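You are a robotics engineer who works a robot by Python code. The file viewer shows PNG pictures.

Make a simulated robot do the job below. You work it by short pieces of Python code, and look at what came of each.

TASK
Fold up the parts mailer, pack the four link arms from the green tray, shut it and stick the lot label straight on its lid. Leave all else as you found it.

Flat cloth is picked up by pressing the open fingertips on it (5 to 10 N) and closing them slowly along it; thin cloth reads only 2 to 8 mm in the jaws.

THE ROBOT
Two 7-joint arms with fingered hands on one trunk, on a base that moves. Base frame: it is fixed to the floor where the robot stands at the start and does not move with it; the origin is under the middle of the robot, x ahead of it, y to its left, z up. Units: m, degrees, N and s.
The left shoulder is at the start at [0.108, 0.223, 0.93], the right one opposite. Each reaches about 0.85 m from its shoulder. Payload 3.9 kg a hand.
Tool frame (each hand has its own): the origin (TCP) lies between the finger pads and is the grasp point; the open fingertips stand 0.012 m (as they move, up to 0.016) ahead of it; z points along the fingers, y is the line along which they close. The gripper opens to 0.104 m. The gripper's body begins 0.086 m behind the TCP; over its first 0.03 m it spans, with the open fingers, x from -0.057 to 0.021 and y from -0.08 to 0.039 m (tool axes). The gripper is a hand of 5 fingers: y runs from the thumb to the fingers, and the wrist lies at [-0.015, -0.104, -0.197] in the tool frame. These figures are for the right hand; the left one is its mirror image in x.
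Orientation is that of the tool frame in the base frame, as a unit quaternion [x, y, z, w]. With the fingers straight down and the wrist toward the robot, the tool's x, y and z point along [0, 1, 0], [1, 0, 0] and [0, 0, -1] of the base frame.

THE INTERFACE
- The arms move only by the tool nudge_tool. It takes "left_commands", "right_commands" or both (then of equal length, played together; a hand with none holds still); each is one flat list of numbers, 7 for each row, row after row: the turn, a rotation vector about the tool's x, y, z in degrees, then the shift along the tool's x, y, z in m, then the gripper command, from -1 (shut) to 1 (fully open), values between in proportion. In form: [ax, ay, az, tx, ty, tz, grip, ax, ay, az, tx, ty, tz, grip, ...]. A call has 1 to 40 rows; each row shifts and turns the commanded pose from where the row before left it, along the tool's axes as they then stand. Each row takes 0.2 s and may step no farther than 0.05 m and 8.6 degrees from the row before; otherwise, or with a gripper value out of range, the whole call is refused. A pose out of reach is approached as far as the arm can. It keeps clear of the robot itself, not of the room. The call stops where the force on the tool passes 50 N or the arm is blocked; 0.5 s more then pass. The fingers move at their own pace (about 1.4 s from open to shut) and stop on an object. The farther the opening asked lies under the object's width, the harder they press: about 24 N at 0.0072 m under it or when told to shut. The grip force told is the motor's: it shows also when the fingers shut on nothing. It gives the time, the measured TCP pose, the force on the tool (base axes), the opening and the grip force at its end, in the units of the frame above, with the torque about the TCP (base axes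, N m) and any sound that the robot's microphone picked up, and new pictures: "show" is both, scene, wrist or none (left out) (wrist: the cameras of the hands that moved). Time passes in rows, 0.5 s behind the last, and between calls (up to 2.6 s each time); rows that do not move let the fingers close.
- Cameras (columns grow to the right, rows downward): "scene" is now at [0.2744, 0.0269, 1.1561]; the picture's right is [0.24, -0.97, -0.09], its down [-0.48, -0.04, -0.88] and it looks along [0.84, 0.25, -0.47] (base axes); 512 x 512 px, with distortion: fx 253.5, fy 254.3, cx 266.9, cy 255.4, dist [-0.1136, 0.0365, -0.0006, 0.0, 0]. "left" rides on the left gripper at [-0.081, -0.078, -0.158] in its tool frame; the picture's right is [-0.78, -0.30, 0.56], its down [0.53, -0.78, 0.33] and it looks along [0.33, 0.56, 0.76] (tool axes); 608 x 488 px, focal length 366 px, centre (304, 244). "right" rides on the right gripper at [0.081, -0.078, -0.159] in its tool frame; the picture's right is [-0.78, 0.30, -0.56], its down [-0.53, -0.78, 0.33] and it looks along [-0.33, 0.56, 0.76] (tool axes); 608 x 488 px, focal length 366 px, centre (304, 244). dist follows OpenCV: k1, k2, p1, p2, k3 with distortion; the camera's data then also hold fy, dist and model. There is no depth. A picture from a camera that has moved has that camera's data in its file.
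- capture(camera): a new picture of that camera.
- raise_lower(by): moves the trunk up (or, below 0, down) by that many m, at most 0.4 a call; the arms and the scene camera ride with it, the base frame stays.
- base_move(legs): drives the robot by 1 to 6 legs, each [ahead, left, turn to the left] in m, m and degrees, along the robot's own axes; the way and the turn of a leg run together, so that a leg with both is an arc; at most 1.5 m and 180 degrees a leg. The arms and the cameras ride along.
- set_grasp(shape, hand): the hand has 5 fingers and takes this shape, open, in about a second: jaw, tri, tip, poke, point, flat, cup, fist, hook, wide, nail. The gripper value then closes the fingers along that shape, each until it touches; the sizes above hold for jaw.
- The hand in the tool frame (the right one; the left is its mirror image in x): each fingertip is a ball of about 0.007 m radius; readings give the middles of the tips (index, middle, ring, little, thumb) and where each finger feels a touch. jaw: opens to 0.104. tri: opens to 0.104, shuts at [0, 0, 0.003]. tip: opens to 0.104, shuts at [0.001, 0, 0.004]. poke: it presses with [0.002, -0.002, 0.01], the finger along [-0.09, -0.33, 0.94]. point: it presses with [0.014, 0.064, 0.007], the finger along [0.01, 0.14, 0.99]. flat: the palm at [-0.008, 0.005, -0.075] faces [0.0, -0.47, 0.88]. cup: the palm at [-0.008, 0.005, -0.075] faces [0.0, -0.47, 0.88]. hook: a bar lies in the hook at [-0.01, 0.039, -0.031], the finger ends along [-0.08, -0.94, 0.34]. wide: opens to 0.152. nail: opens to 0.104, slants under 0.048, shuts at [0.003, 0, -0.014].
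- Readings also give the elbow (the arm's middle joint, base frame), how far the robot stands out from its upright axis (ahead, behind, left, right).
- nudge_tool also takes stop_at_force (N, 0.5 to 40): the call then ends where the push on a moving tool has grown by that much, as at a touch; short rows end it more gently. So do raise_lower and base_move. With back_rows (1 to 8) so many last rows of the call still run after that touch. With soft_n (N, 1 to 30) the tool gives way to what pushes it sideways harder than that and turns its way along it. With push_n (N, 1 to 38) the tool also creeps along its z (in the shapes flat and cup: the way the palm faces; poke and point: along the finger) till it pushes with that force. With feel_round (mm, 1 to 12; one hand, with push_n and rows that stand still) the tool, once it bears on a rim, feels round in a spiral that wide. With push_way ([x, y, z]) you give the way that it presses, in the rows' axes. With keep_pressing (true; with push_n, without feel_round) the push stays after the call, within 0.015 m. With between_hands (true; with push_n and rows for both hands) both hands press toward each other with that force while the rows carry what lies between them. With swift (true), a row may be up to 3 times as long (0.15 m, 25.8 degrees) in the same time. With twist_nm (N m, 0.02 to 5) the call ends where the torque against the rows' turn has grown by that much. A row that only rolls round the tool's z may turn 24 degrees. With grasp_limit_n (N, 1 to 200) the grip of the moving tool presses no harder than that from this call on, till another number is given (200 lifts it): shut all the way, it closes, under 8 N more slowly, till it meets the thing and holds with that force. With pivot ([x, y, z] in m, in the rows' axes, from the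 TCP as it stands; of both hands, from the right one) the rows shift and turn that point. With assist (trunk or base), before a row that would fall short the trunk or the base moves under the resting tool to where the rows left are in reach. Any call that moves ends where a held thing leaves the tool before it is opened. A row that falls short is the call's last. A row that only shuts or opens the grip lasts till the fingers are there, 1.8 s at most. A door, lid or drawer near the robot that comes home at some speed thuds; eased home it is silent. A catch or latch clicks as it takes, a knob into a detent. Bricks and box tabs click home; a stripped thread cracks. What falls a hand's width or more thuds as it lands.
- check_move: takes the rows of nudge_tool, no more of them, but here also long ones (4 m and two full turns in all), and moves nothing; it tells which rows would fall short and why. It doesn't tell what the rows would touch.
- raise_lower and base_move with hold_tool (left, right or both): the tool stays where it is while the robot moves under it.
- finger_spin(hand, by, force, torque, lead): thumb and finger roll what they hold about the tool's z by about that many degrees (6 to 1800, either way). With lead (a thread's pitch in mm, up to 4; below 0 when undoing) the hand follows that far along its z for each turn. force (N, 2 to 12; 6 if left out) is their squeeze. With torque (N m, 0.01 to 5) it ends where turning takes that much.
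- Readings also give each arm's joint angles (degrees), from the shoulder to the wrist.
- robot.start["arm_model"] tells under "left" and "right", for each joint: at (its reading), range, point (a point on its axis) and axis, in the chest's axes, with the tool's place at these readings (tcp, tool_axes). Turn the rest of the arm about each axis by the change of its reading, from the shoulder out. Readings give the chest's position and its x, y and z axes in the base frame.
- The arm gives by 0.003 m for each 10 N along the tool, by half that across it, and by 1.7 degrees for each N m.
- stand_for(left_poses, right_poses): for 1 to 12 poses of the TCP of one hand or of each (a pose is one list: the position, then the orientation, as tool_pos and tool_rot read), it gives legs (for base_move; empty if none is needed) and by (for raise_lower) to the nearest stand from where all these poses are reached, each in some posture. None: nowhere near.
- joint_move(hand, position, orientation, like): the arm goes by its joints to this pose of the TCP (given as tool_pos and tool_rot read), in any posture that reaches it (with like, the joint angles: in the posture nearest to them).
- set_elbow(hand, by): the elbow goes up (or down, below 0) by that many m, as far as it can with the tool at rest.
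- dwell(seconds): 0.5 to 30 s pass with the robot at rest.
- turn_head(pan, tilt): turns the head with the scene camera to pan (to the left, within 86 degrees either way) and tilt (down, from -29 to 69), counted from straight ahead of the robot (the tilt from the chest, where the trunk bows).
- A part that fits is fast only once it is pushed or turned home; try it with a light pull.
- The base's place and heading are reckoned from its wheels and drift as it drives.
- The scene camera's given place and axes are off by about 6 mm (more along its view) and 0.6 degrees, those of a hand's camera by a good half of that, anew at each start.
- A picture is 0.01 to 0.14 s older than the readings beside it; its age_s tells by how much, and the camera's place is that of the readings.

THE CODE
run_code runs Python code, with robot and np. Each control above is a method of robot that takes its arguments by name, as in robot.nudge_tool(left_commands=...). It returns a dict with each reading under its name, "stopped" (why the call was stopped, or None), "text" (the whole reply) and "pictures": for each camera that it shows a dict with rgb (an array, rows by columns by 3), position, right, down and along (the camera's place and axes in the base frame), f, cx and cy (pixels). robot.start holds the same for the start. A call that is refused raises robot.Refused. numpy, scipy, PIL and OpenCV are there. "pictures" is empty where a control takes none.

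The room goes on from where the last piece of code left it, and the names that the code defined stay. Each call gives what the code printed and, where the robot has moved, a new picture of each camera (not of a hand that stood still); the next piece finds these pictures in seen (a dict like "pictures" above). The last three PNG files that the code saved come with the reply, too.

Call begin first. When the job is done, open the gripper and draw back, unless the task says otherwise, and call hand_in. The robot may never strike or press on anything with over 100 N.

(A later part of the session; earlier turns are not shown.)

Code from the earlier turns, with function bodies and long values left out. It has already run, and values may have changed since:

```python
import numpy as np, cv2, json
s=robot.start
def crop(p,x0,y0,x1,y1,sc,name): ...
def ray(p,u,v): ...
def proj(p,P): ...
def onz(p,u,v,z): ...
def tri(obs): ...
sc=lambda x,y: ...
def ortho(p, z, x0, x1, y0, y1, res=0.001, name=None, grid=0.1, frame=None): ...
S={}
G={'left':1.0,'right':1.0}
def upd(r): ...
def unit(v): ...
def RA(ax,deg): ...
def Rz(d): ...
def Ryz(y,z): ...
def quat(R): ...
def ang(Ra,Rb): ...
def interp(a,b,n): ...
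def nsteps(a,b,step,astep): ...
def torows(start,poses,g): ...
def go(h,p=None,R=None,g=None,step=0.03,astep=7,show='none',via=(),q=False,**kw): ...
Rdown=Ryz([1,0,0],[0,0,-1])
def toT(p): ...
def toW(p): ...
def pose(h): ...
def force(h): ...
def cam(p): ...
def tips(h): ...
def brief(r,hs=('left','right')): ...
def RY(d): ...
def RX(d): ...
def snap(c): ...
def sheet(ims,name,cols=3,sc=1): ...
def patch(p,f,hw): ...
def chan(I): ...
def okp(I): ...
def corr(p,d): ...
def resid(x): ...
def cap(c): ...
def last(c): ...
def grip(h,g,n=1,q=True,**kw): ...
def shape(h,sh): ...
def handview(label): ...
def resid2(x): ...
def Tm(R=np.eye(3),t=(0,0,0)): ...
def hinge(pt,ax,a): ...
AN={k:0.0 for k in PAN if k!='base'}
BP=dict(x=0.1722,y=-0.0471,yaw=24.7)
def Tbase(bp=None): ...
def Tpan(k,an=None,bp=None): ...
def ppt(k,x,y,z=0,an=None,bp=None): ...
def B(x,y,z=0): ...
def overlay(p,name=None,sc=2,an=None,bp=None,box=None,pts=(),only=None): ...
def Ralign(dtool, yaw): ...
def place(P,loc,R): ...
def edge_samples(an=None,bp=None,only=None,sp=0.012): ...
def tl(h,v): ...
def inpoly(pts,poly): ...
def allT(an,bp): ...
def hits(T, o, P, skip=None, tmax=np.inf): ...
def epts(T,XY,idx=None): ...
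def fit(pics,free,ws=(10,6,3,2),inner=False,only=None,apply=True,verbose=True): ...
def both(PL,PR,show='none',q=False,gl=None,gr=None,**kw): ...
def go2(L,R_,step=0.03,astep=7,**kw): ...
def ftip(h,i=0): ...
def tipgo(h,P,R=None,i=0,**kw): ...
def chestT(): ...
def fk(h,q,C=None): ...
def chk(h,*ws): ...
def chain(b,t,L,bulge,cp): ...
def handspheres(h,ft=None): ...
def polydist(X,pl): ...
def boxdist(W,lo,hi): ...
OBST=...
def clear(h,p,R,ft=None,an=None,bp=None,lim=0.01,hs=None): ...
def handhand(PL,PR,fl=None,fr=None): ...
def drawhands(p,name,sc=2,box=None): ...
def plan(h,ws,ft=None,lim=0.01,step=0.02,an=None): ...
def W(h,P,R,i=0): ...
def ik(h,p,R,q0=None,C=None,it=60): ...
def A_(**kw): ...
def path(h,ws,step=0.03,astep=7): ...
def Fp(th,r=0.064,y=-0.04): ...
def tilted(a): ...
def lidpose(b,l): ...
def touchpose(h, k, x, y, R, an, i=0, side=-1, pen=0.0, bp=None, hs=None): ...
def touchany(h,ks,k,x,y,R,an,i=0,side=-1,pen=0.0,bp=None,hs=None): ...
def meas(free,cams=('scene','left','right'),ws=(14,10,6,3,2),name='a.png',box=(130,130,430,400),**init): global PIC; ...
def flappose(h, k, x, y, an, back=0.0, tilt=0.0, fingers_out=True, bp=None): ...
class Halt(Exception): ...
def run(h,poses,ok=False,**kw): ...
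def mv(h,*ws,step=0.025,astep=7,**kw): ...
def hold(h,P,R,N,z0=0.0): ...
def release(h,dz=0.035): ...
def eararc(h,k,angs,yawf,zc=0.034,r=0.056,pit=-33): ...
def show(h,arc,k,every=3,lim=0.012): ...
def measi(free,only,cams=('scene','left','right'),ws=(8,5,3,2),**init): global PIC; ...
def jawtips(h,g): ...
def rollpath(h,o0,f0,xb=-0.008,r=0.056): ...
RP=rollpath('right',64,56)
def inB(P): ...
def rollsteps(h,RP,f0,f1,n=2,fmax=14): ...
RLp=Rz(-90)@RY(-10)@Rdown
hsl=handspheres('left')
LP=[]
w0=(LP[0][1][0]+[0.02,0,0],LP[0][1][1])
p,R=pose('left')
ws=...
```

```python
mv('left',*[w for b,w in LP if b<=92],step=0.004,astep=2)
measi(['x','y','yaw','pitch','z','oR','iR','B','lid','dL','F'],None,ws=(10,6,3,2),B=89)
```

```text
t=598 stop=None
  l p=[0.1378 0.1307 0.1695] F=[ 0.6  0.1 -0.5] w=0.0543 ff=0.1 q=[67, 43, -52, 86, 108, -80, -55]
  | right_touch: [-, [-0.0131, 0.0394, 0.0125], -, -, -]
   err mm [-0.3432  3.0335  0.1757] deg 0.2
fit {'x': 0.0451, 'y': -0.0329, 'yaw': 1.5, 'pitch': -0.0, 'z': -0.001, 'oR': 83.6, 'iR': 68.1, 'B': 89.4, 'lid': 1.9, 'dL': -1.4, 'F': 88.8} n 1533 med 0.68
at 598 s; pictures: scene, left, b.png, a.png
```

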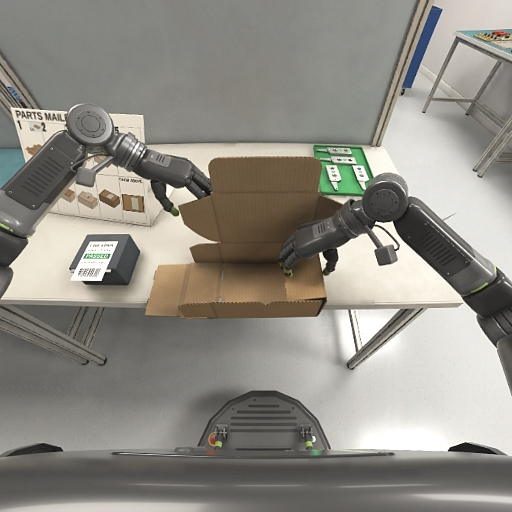

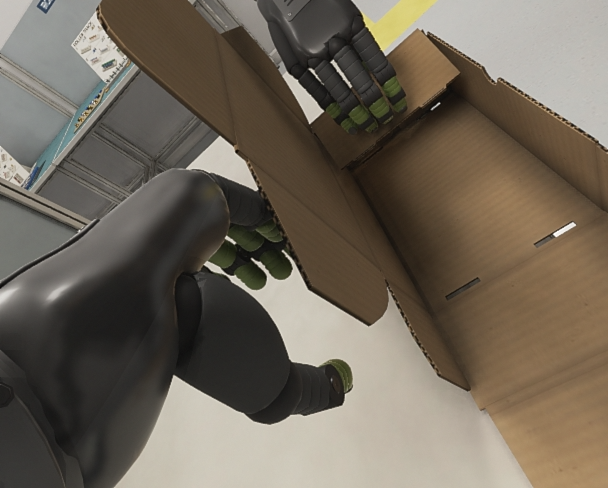

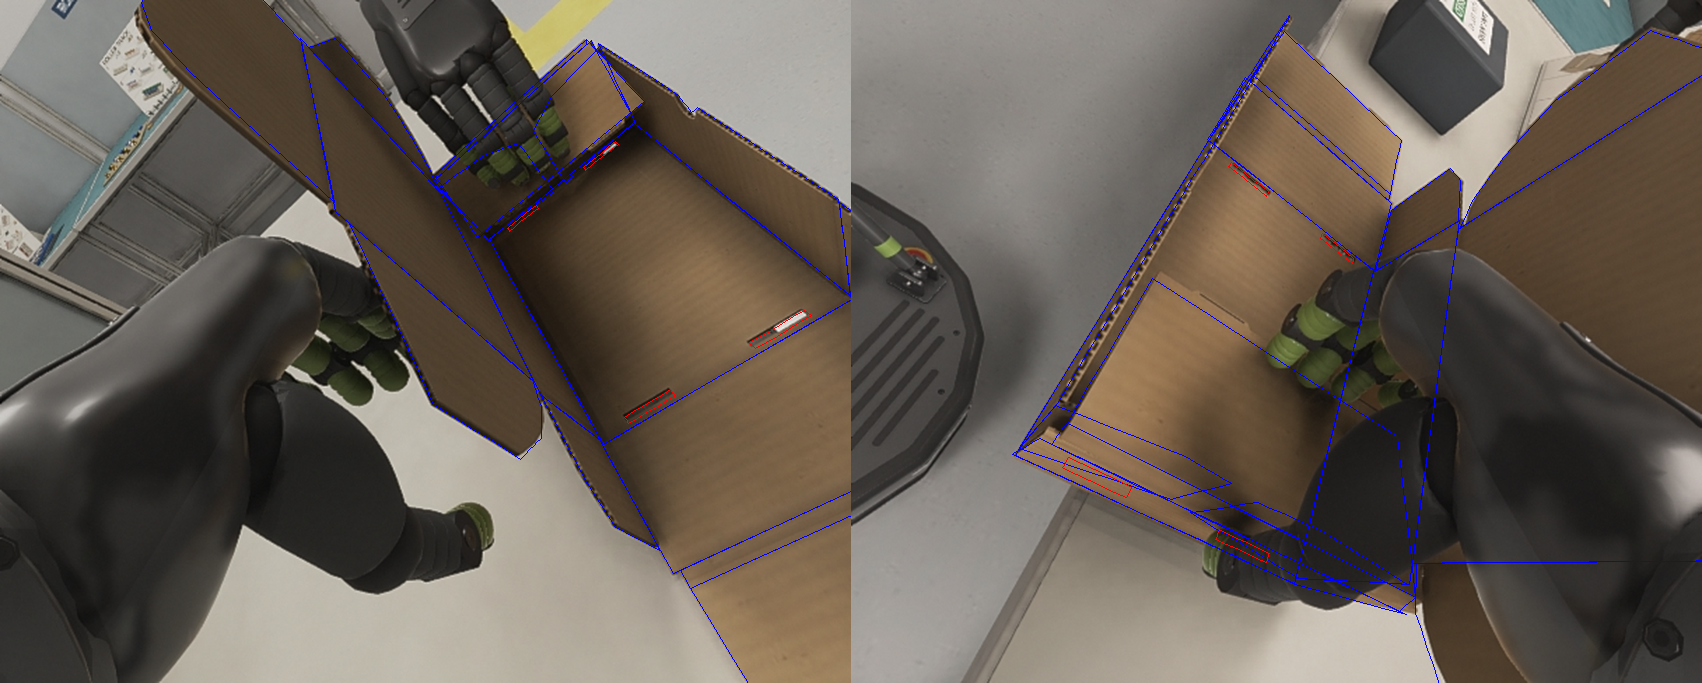

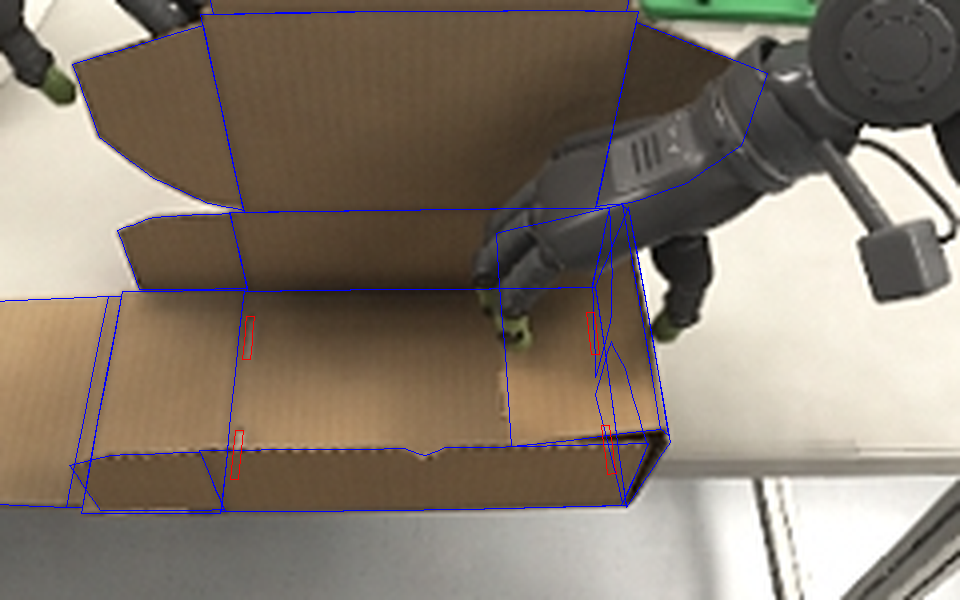

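```python
BP.update(pitch=0,z=0,x=0.0448,y=-0.0335)
RP=rollpath('right',64,56)
r=rollsteps('right',RP,110,142,n=2,fmax=12)
AN.update(oR=90,sR=60,iR=78)
measi(['x','y','yaw','oR','iR','B','F'],None,ws=(8,5,3,2))
```

```text
118 F [ 0.9 -0.8  2.2] w 0.0384 ff 2.9 [ 0.0038 -0.0625  0.0703] [-0.0088 -0.1103  0.0709] [] None
126 F [0.1 1.2 1. ] w 0.0551 ff 0.0 [ 0.002  -0.058   0.0617] [-0.008  -0.1286  0.0617] [] None
134 F [0.1 0.3 1.9] w 0.0495 ff 0.1 [ 0.0022 -0.0608  0.0518] [-0.0093 -0.125   0.053 ] [] None
142 F [0.9 1.9 1. ] w 0.0436 ff 0.0 [ 0.0039 -0.0658  0.0474] [-0.0073 -0.1227  0.0476] [] None
fit {'x': 0.0432, 'y': -0.0223, 'yaw': 2.6, 'oR': 85.8, 'iR': 86.8, 'B': 88.6, 'F': 89.3} n 1473 med 0.73
at 603 s; pictures: scene, right, b.png, a.png
```

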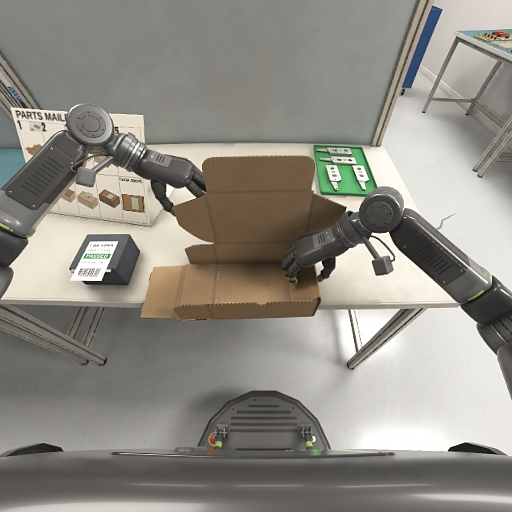

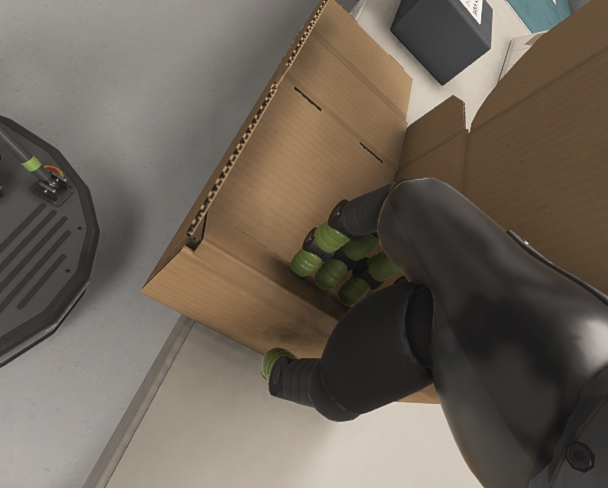

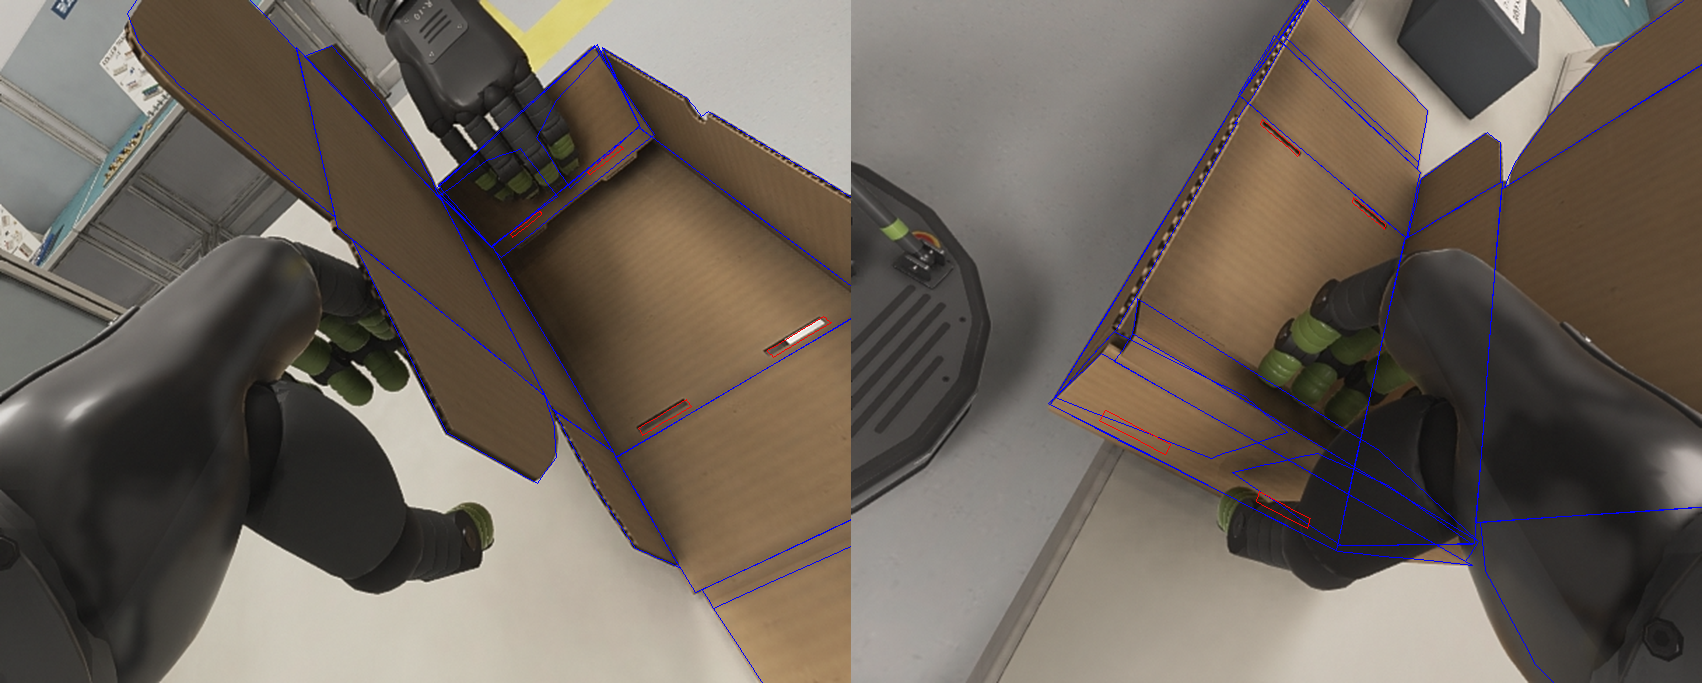

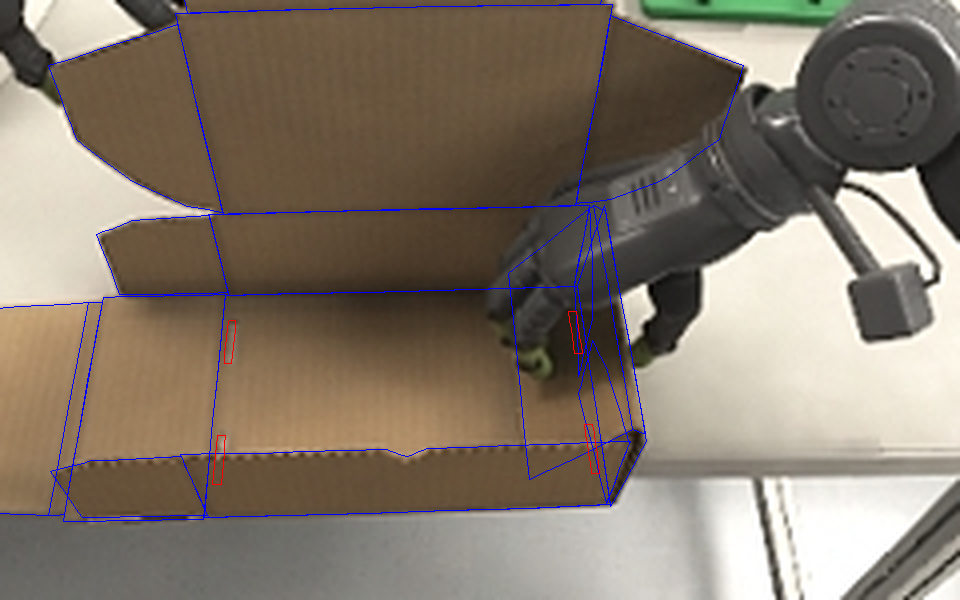

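```python
RP=rollpath('right',64,56)
r=rollsteps('right',RP,142,180,n=2,fmax=14)
print(r['text'])
AN.update(oR=90,sR=88,iR=88)
measi(['x','y','yaw','oR','iR','B','F'],None,ws=(8,5,3,2))
```

```text
150 F [-0.5 -1.1 -0.3] w 0.0403 ff 4.9 [ 0.0036 -0.0717  0.04  ] [-0.0074 -0.1227  0.0407] [] None
158 F [0.  0.1 1.6] w 0.0347 ff 0.0 [ 0.0019 -0.0753  0.0359] [-0.0085 -0.1269  0.0365] [] None
166 F [0.4 0.8 0.3] w 0.0241 ff 6.1 [ 0.0024 -0.0872  0.0294] [-0.0101 -0.1138  0.0333] [] None
174 F [0.2 0.3 0.3] w 0.0209 ff 2.1 [ 0.0038 -0.0925  0.0282] [-0.007  -0.123   0.0295] [] None
180 F [-1.6 -0.1  3.2] w 0.0139 ff 5.6 [ 0.0042 -0.0971  0.0258] [-0.0072 -0.1206  0.0276] [] None
clock: 607.9
left_tool_pos: [0.6882, 0.1569, 1.0294]
left_tool_rot: [0.99, 0.108, 0.021, 0.084]
left_contact_force: [0.7, -0.1, -0.1]
left_torque: [0.0, 0.02, 0.03]
left_gripper_width: 0.0541
left_finger_force: 0.1
left_shape: jaw
left_fingertips: [[-0.0055, 0.0344, 0.0039], [0.0111, 0.034, 0.0037], [0.0265, 0.0359, 0.0], [0.0433, 0.0377, -0.0115], [0.0003, -0.0364, 0.0028]]
left_joint angles: [67.0, 43.0, -51.7, 85.4, 107.7, -80.4, -54.7]
left_elbow: [0.3918, 0.3742, 1.1198]
right_tool_pos: [0.6502, -0.1217, 0.8924]
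right_tool_rot: [-0.13, 0.991, -0.002, 0.0]
right_contact_force: [-1.5, -0.4, 3.2]
right_torque: [-0.02, 0.07, 0.04]
right_gripper_width: 0.0139
right_finger_force: 5.6
right_shape: jaw
right_fingertips: [[0.0066, 0.014, 0.0042], [-0.0115, 0.014, 0.0035], [-0.0281, 0.014, -0.0006], [-0.0427, 0.014, -0.0122], [-0.0001, -0.0095, 0.0018]]
right_touch: [[0.0056, 0.0091, 0.0042], [-0.011, 0.0096, 0.0035], [-0.0283, 0.0088, 0.0], -, [0.0, -0.0037, 0.0015]]
right_joint angles: [43.9, 39.9, -48.7, 106.4, 82.7, -77.0, -42.3]
right_elbow: [0.5359, -0.4723, 1.0245]
right joints allow a turn about the tool's z of: [110.0, -160.0]
trunk travel left (down, up): [-0.322, 0.069]
robot x, y, heading: [0.2438, -0.1086, 13.1]
stands out: [0.555, 0.353, 0.515, 0.501]
chest position: [0.2225, -0.1102, 1.2081]
chest axes: [[0.974, 0.2257, -0.0198], [-0.2257, 0.9742, -0.0002], [0.0193, 0.0047, 0.9998]]
head pan, tilt: [0.0, 52.1]
fit {'x': 0.041, 'y': -0.0179, 'yaw': 2.7, 'oR': 88.9, 'iR': 86.9, 'B': 88.0, 'F': 89.2} n 1466 med 0.73
at 608 s; pictures: scene, right, b.png, a.png
```

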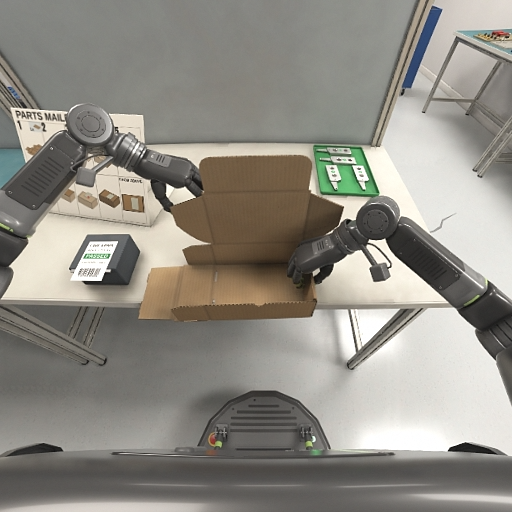

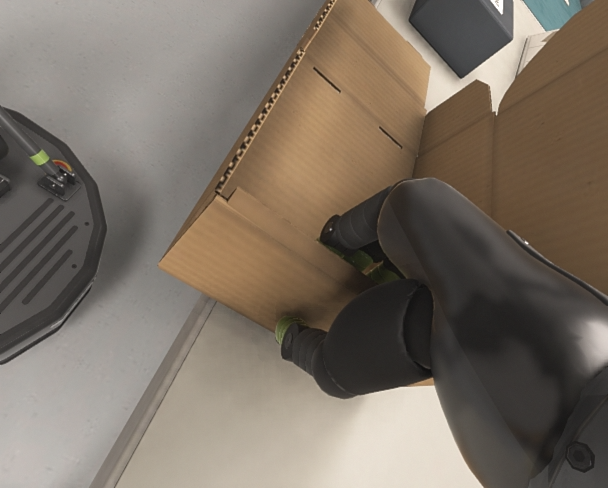

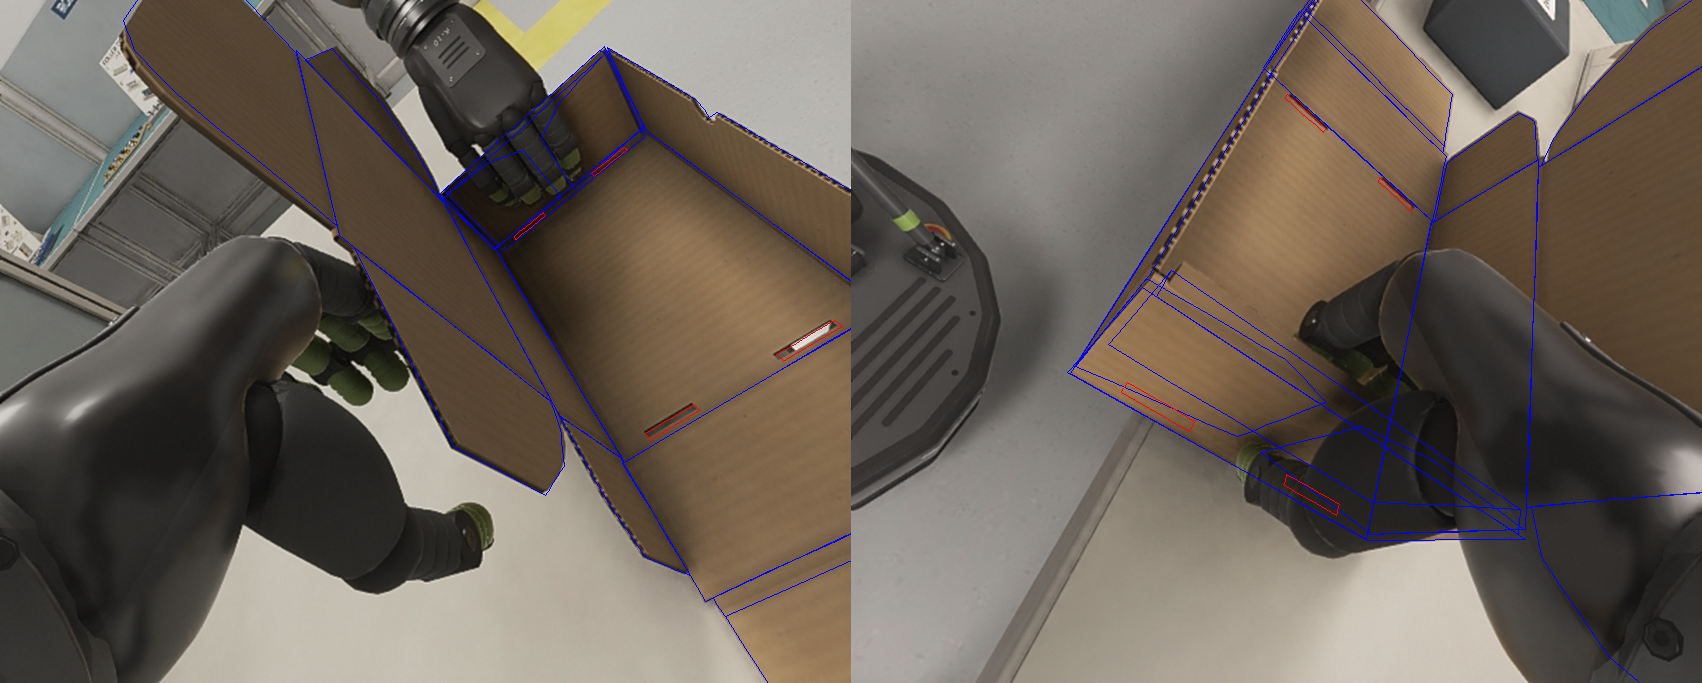

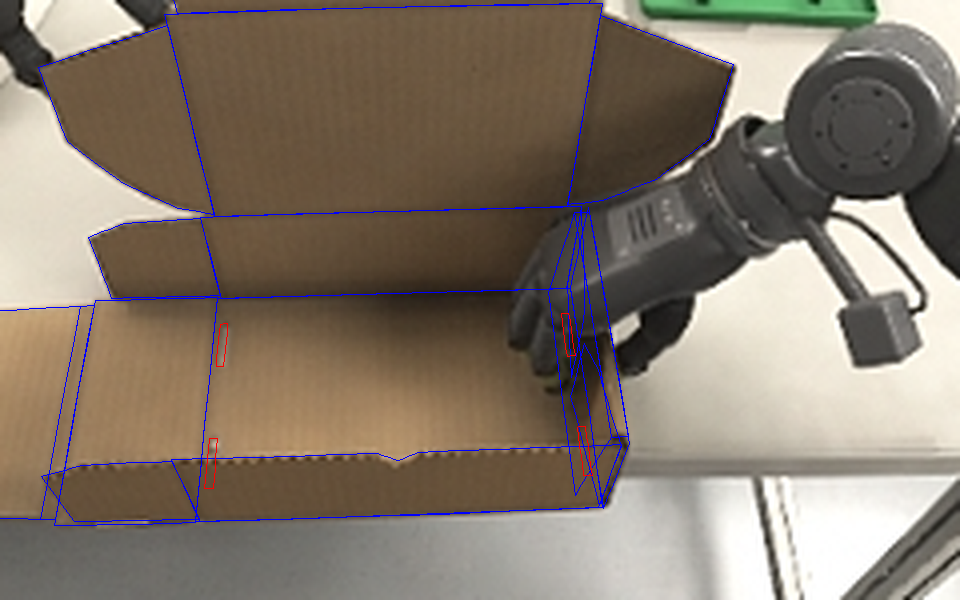

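```python
r=grip('right',-0.85,3,q=False)
r=grip('right',-1,3,q=False)
pl_=cap('left'); crop(pl_,300,20,520,220,5,'a.png')
```

```text
t=609 stop=None
  r p=[ 0.0397 -0.1336  0.0321] F=[-0.5  1.   0.3] w=0.0121 ff=14.4 q=[44, 40, -49, 106, 83, -77, -42]
  | left_mean force: [0.22, 0.21, -0.1]
  | left_touch: [[-0.0159, 0.0403, -0.0473], -, -, -, -]
  | right_mean force: [-0.5, -0.14, 1.01]
  | right_touch: [[0.0064, 0.0068, 0.0035], [-0.011, 0.0075, 0.0032], [-0.0272, 0.0076, -0.0001], [-0.0412, 0.0071, -0.0122], [-0.0004, -0.0017, 0.0011]]
t=610 stop=None
  r p=[ 0.0395 -0.1339  0.0323] F=[-0.1  0.7  0.8] w=0.0107 ff=23.9 q=[44, 40, -49, 106, 83, -77, -43]
  | left_mean force: [0.55, -0.17, -0.2]
  | left_touch: [[-0.0176, 0.0403, -0.0456], -, -, -, -]
  | right_mean force: [-0.32, 0.33, 0.7]
  | right_touch: [[0.0058, 0.0061, 0.0024], [-0.0104, 0.007, 0.0031], [-0.0274, 0.0073, -0.0003], [-0.0429, 0.0072, -0.0119], [-0.0003, -0.0016, 0.001]]
at 610 s; pictures: scene, right, a.png
```

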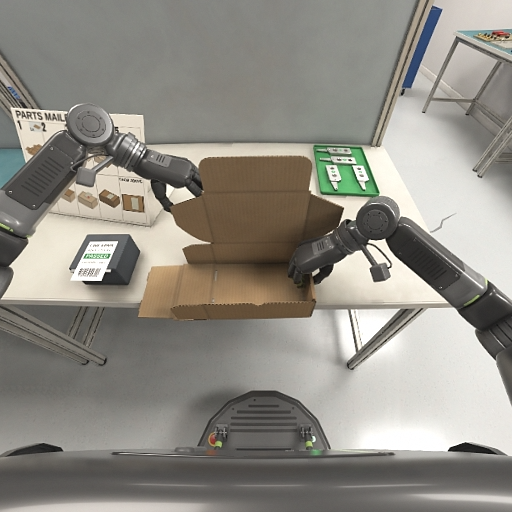

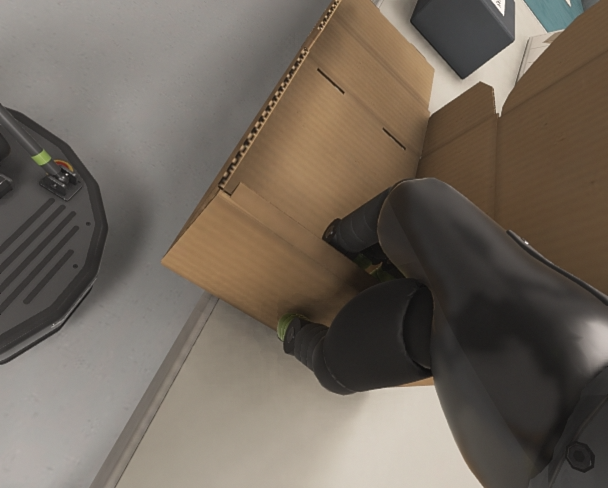

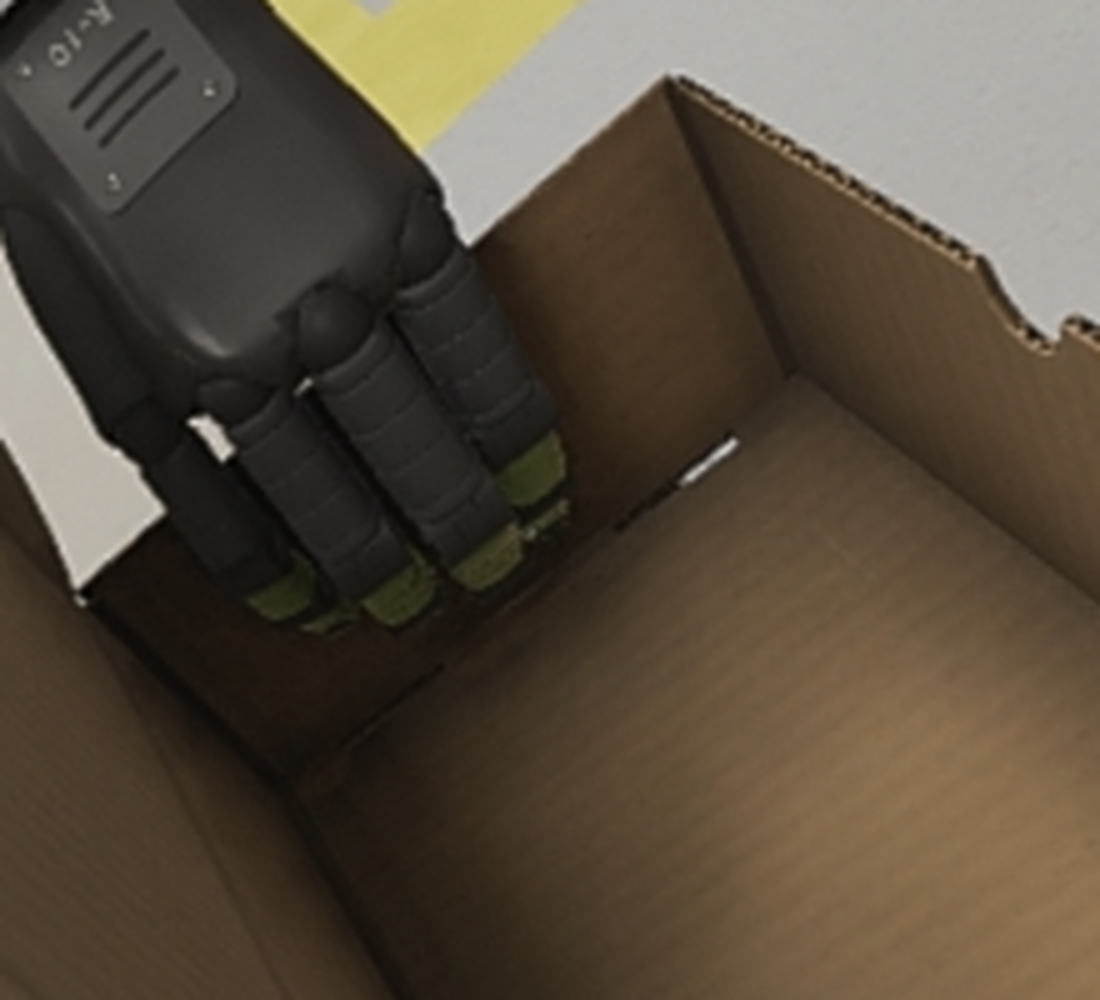

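```python
r=grip('right',-1,8,q=False,push_n=14)
pl_=cap('left'); crop(pl_,300,20,520,220,5,'a.png')
pr_=cap('right'); crop(pr_,140,130,360,330,5,'b.png')
```

```text
t=612 stop=None
  r p=[ 0.0395 -0.1323  0.031 ] F=[-0.6 -0.5 15. ] w=0.0106 ff=24.1 q=[44, 40, -49, 106, 83, -77, -43]
  | left_mean force: [0.4, -0.21, -0.3]
  | left_touch: [[-0.0177, 0.04, -0.0466], -, -, -, -]
  | right_mean force: [-1.26, -1.56, 11.76]
  | right_touch: [[0.0065, 0.0073, 0.0036], [-0.01, 0.0068, 0.0022], [-0.0269, 0.0073, -0.0015], [-0.0424, 0.0079, -0.0126], [0.0003, -0.0023, 0.0007]]
at 612 s; pictures: scene, a.png, b.png
```

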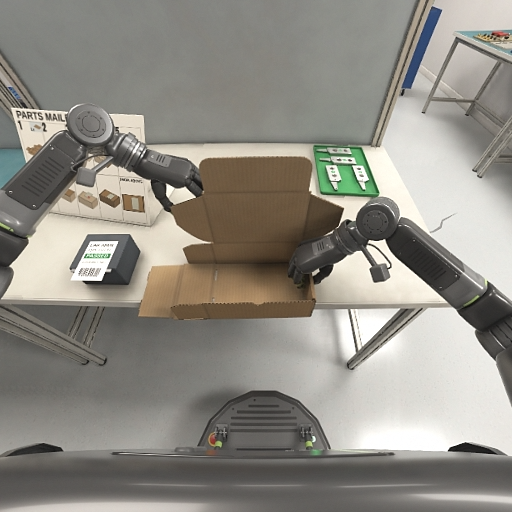

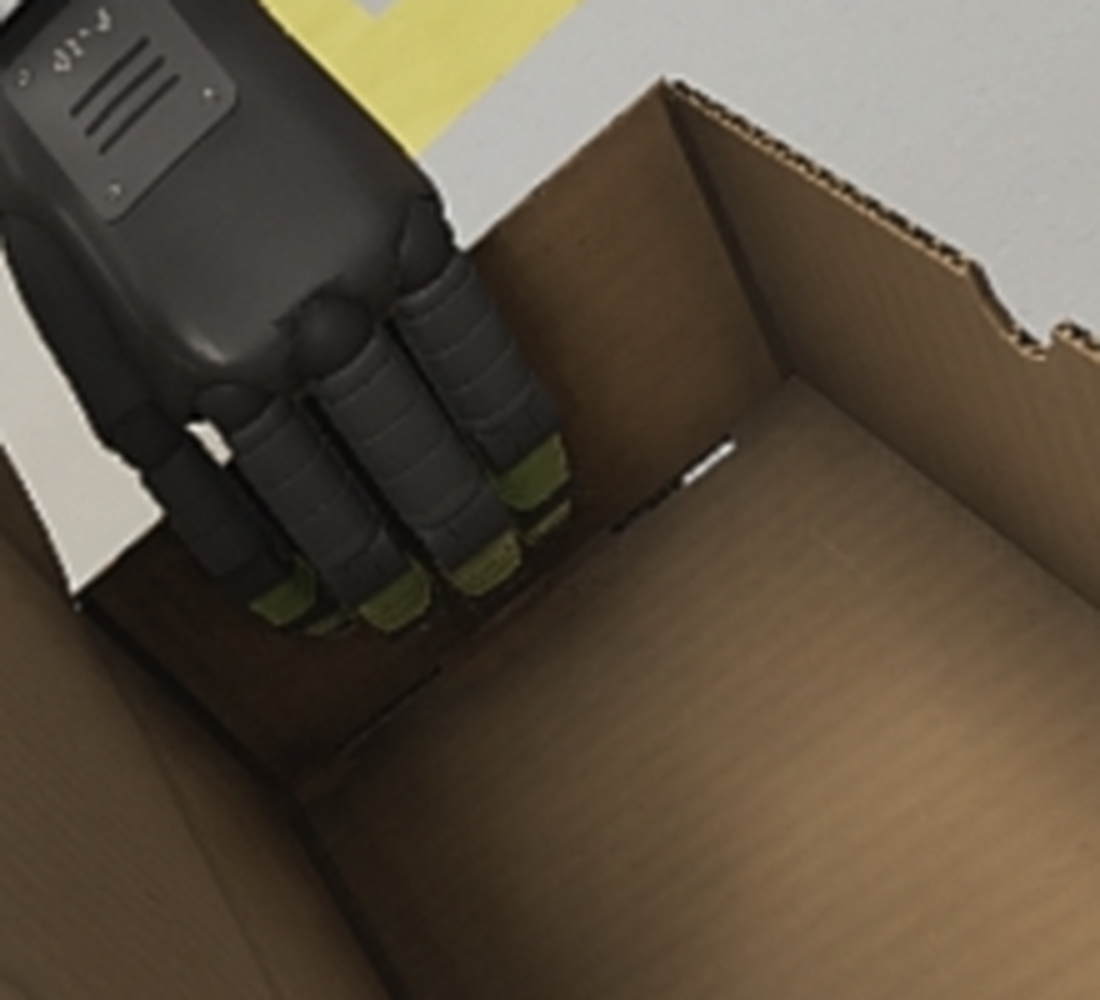

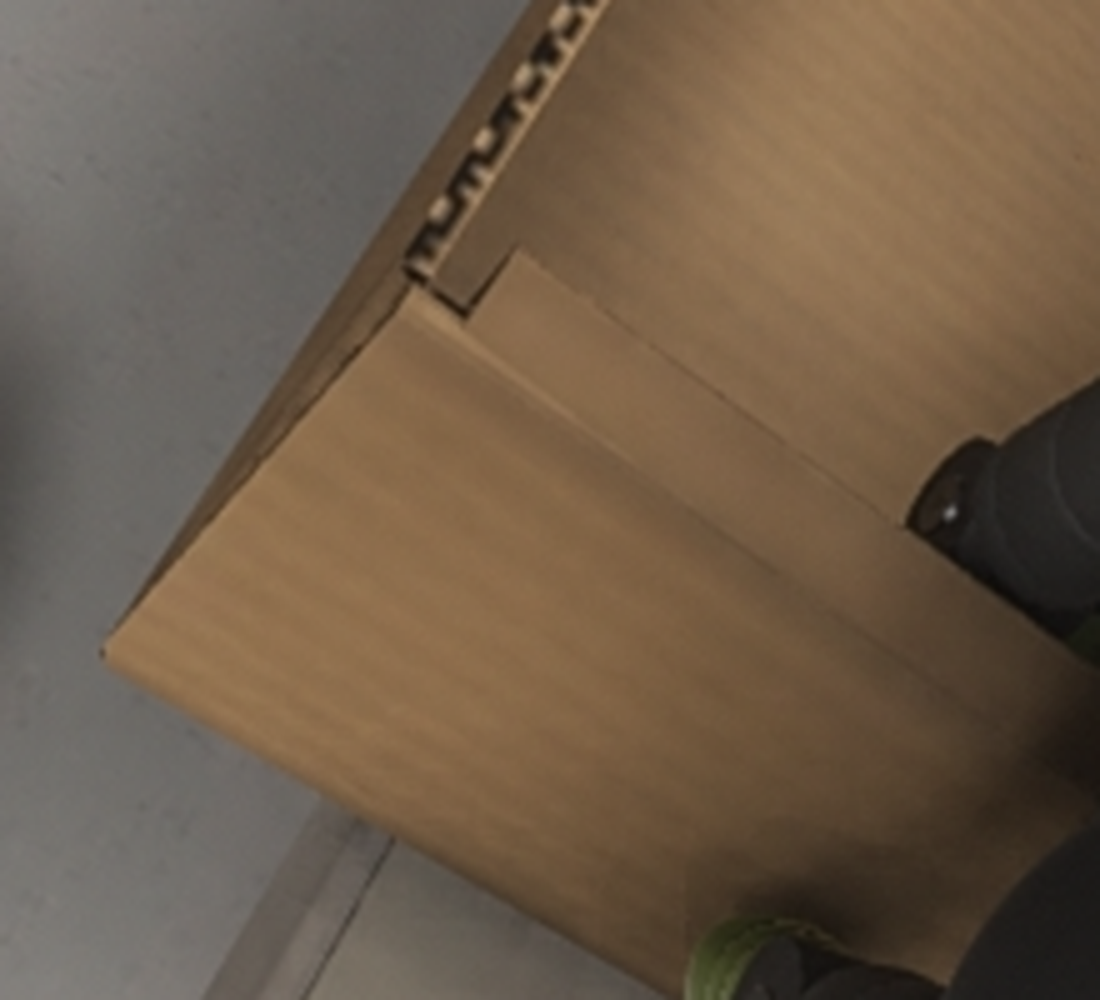

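```python
KN=set(s.keys())|{'left_touch','right_touch','left_mean force','right_mean force','left_still pressing with','right_still pressing with'}
print({k:v for k,v in S.items() if k not in KN})
def upd(r):
    for k,v in r.items():
        if k!='pictures': S[k]=v
        if k not in KN and 'joints allow' not in k: print('  >>',k,v)
    return r
p,R=pose('right'); run('right',[(p+[0,0,0.004],R)],ok=True,q=True)
r=grip('right',-0.65,2,q=False)
r=grip('right',-0.35,2,q=False)
pl_=cap('left'); crop(pl_,300,20,520,220,5,'a.png')
```

```text
{"left joints allow a turn about the tool's z of": [120.0, -210.0], "right joints allow a turn about the tool's z of": [110.0, -160.0], 'stopped in row 15 (left hand)': "the force on the tool changed by as much as was asked; the commanded pose now lies on the row's line, as far along as the tool got", 'stopped in row 20 (left hand)': "the force on the tool changed by as much as was asked; the commanded pose now lies on the row's line, as far along as the tool got", 'stopped in row 14 (left hand)': "the force on the tool changed by as much as was asked; the commanded pose now lies on the row's line, as far along as the tool got", 'stopped in row 19 (right hand)': "the force on the tool changed by as much as was asked; the commanded pose now lies on the row's line, as far along as the tool got", 'stopped in row 8 (right hand)': "the force on the tool changed by as much as was asked; the commanded pose now lies on the row's line, as far along as the tool got", 'stopped in row 9 (left hand)': "the force on the tool changed by as much as was asked; the commanded pose now lies on the row's line, as far along as the tool got", 'stopped in row 16 (left hand)': "the force on the tool changed by as much as was asked; the commanded pose now lies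 on the row's line, as far along as the tool got", 'right hand out of reach, approached as far as the arm can': 'row 9 (row 9: joint 4 at its end (1 is at the shoulder); short by 0.004 m and 4.0 degrees)', 'stopped in row 13 (left hand)': "the force on the tool changed by as much as was asked; the commanded pose now lies on the row's line, as far along as the tool got", 'stopped in row 10 (left hand)': "the force on the tool changed by as much as was asked; the commanded pose now lies on the row's line, as far along as the tool got", 'stopped in row 27 (right hand)': "the force on the tool changed by as much as was asked; the commanded pose now lies on the row's line, as far along as the tool got"}
t=615 stop=None
  r p=[ 0.0416 -0.132   0.0319] F=[-0.3  0.4  1.5] w=0.0217 ff=7.0 q=[44, 40, -49, 106, 83, -77, -43]
  | left_mean force: [0.33, -0.06, 0.06]
  | right_mean force: [-0.29, 0.2, 0.7]
  | right_touch: [-, [-0.0105, 0.0104, 0.0037], -, -, -]
t=616 stop=None
  r p=[ 0.0417 -0.1319  0.032 ] F=[-0.3  0.8  0.1] w=0.0354 ff=0.1 q=[44, 40, -49, 106, 83, -77, -43]
  | left_mean force: [0.07, 0.31, 0.02]
  | right_mean force: [0.02, 0.35, 0.49]
  | right_touch: [[0.0051, 0.0181, 0.0063], [-0.0109, 0.0176, 0.0056], -, -, -]
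at 617 s; pictures: scene, right, a.png
```

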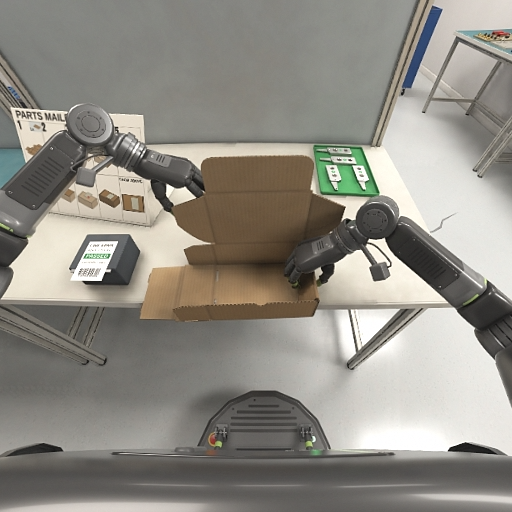

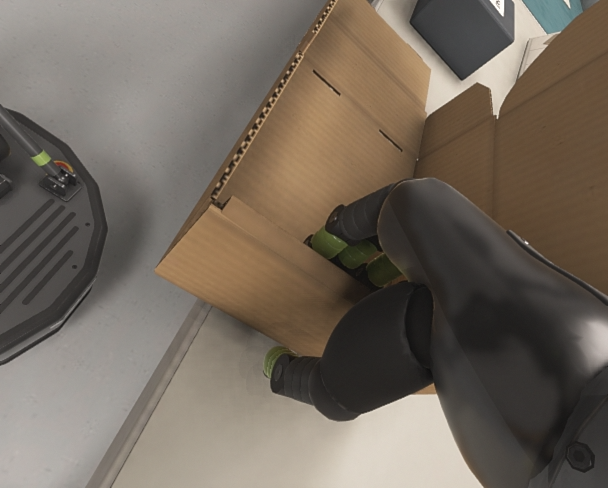

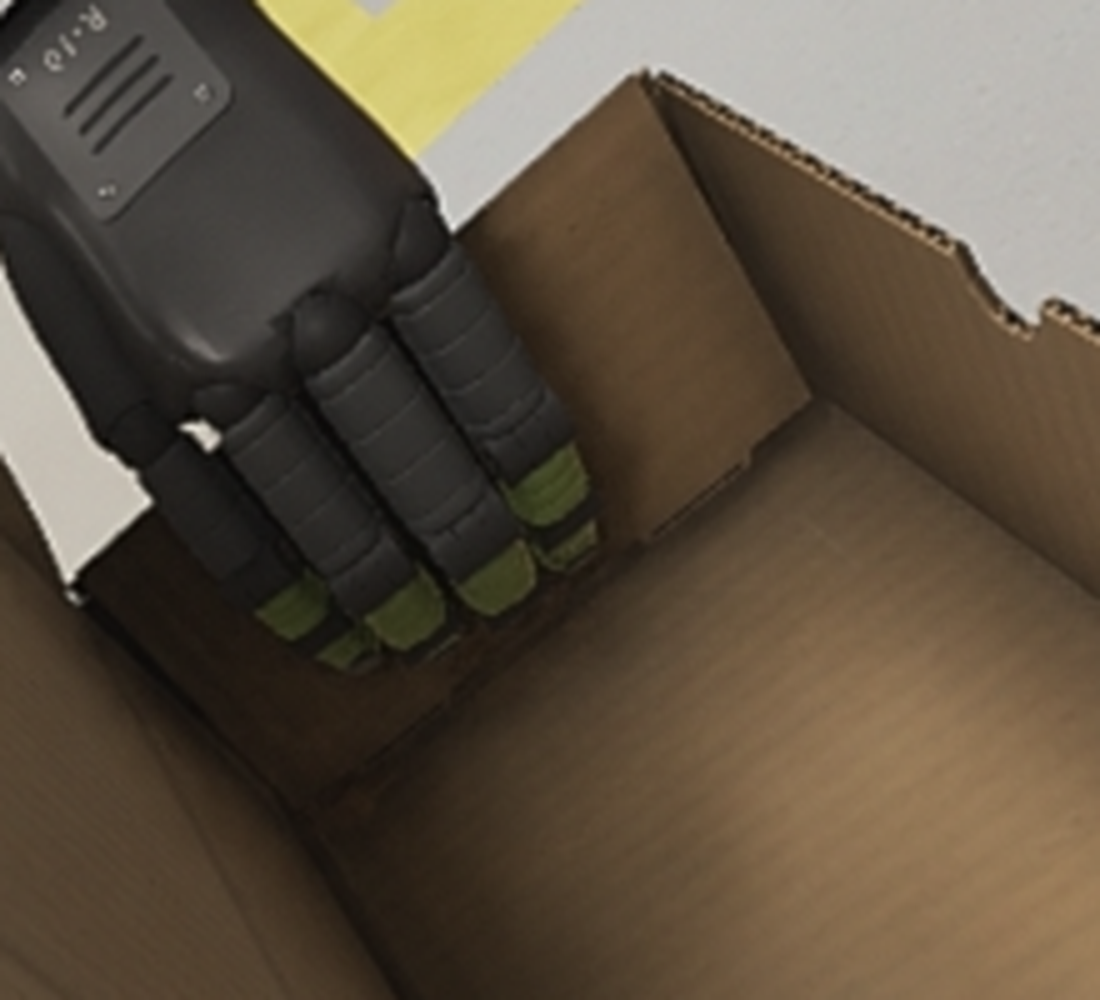

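```python
grip('right',-0.84,3,q=False)
p,R=pose('left')
ws=[(p+[0.025,0,0],R),(p+[0.03,0.115,0.005],R),(np.array([0.02,0.25,0.18]),Rz(-80)@RY(-10)@Rdown),(np.array([-0.04,0.12,0.17]),Rz(-60)@RY(-10)@Rdown)]
plan('left',ws,lim=0.02); mv('left',*ws,q=True)
measi(['x','y','yaw','oR','iR','B','F'],None,ws=(5,3,2))
p,R=pose('right'); mv('right',(p+[0.028,0,0],Rz(2.5)@R),step=0.003,astep=0.5)
shape('left','point'); grip('left',1,2)
measi(['x','y','yaw','oR','sR','iR','B','F'],None,ws=(10,5,3,2),x=BP['x']+0.023,yaw=BP['yaw']+2.5)
```

```text
t=618 stop=None
  r p=[ 0.0415 -0.1322  0.0316] F=[ 0.2  0.4 -0.5] w=0.0128 ff=19.7 q=[44, 40, -49, 106, 83, -77, -43]
  | left_mean force: [0.13, 0.04, -0.15]
  | right_mean force: [0.04, 0.24, 0.08]
  | right_touch: [[0.0055, 0.0069, 0.0032], [-0.0109, 0.007, 0.0016], [-0.0286, 0.0069, 0.0001], [-0.0428, 0.0074, -0.0123], [0.0001, -0.002, 0.0]]
[0.162 0.13  0.17 ] [ 69  39 -52  77 107 -82 -58] e0.000 {'lid': ('ind1', 13), 'tuck': ('ind1', 17), 'dL': ('ind1', 13)} ('ind2', 'palm', 205)
[0.167 0.245 0.175] [ 70  46 -50  66 111 -92 -72] e0.000 {} ('ind2', 'lit1', 310)
[0.02 0.25 0.18] [ 52  76 -43 108 122 -72 -55] e0.000 {} ('ind2', 'palm', 301)
[-0.04  0.12  0.17] [ 53  73 -49 141  85 -54   3] e0.000 {} ('ind2', 'palm', 188)
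fit {'x': 0.0402, 'y': -0.0214, 'yaw': 3.1, 'oR': 90.4, 'iR': 5.0, 'B': 87.8, 'F': 89.4} n 1279 med 0.79
t=625 stop=None
  r p=[ 0.0673 -0.134   0.028 ] F=[-0.7 -0.1 -0.4] w=0.0086 ff=0.3 q=[47, 37, -49, 98, 85, -80, -49]
  | right_touch: [[0.0061, 0.0033, 0.0042], -, [-0.0279, 0.0048, 0.0008], -, [0.0003, -0.0066, 0.0036]]
   err mm [ 0.0943 -0.7503 -4.1   ] deg 0.3
fit {'x': 0.056, 'y': -0.0236, 'yaw': 7.8, 'oR': 90.2, 'sR': 51.8, 'iR': 51.6, 'B': 87.6, 'F': 89.6} n 1280 med 0.75
at 627 s; pictures: scene, right, left, b.png, a.png
```

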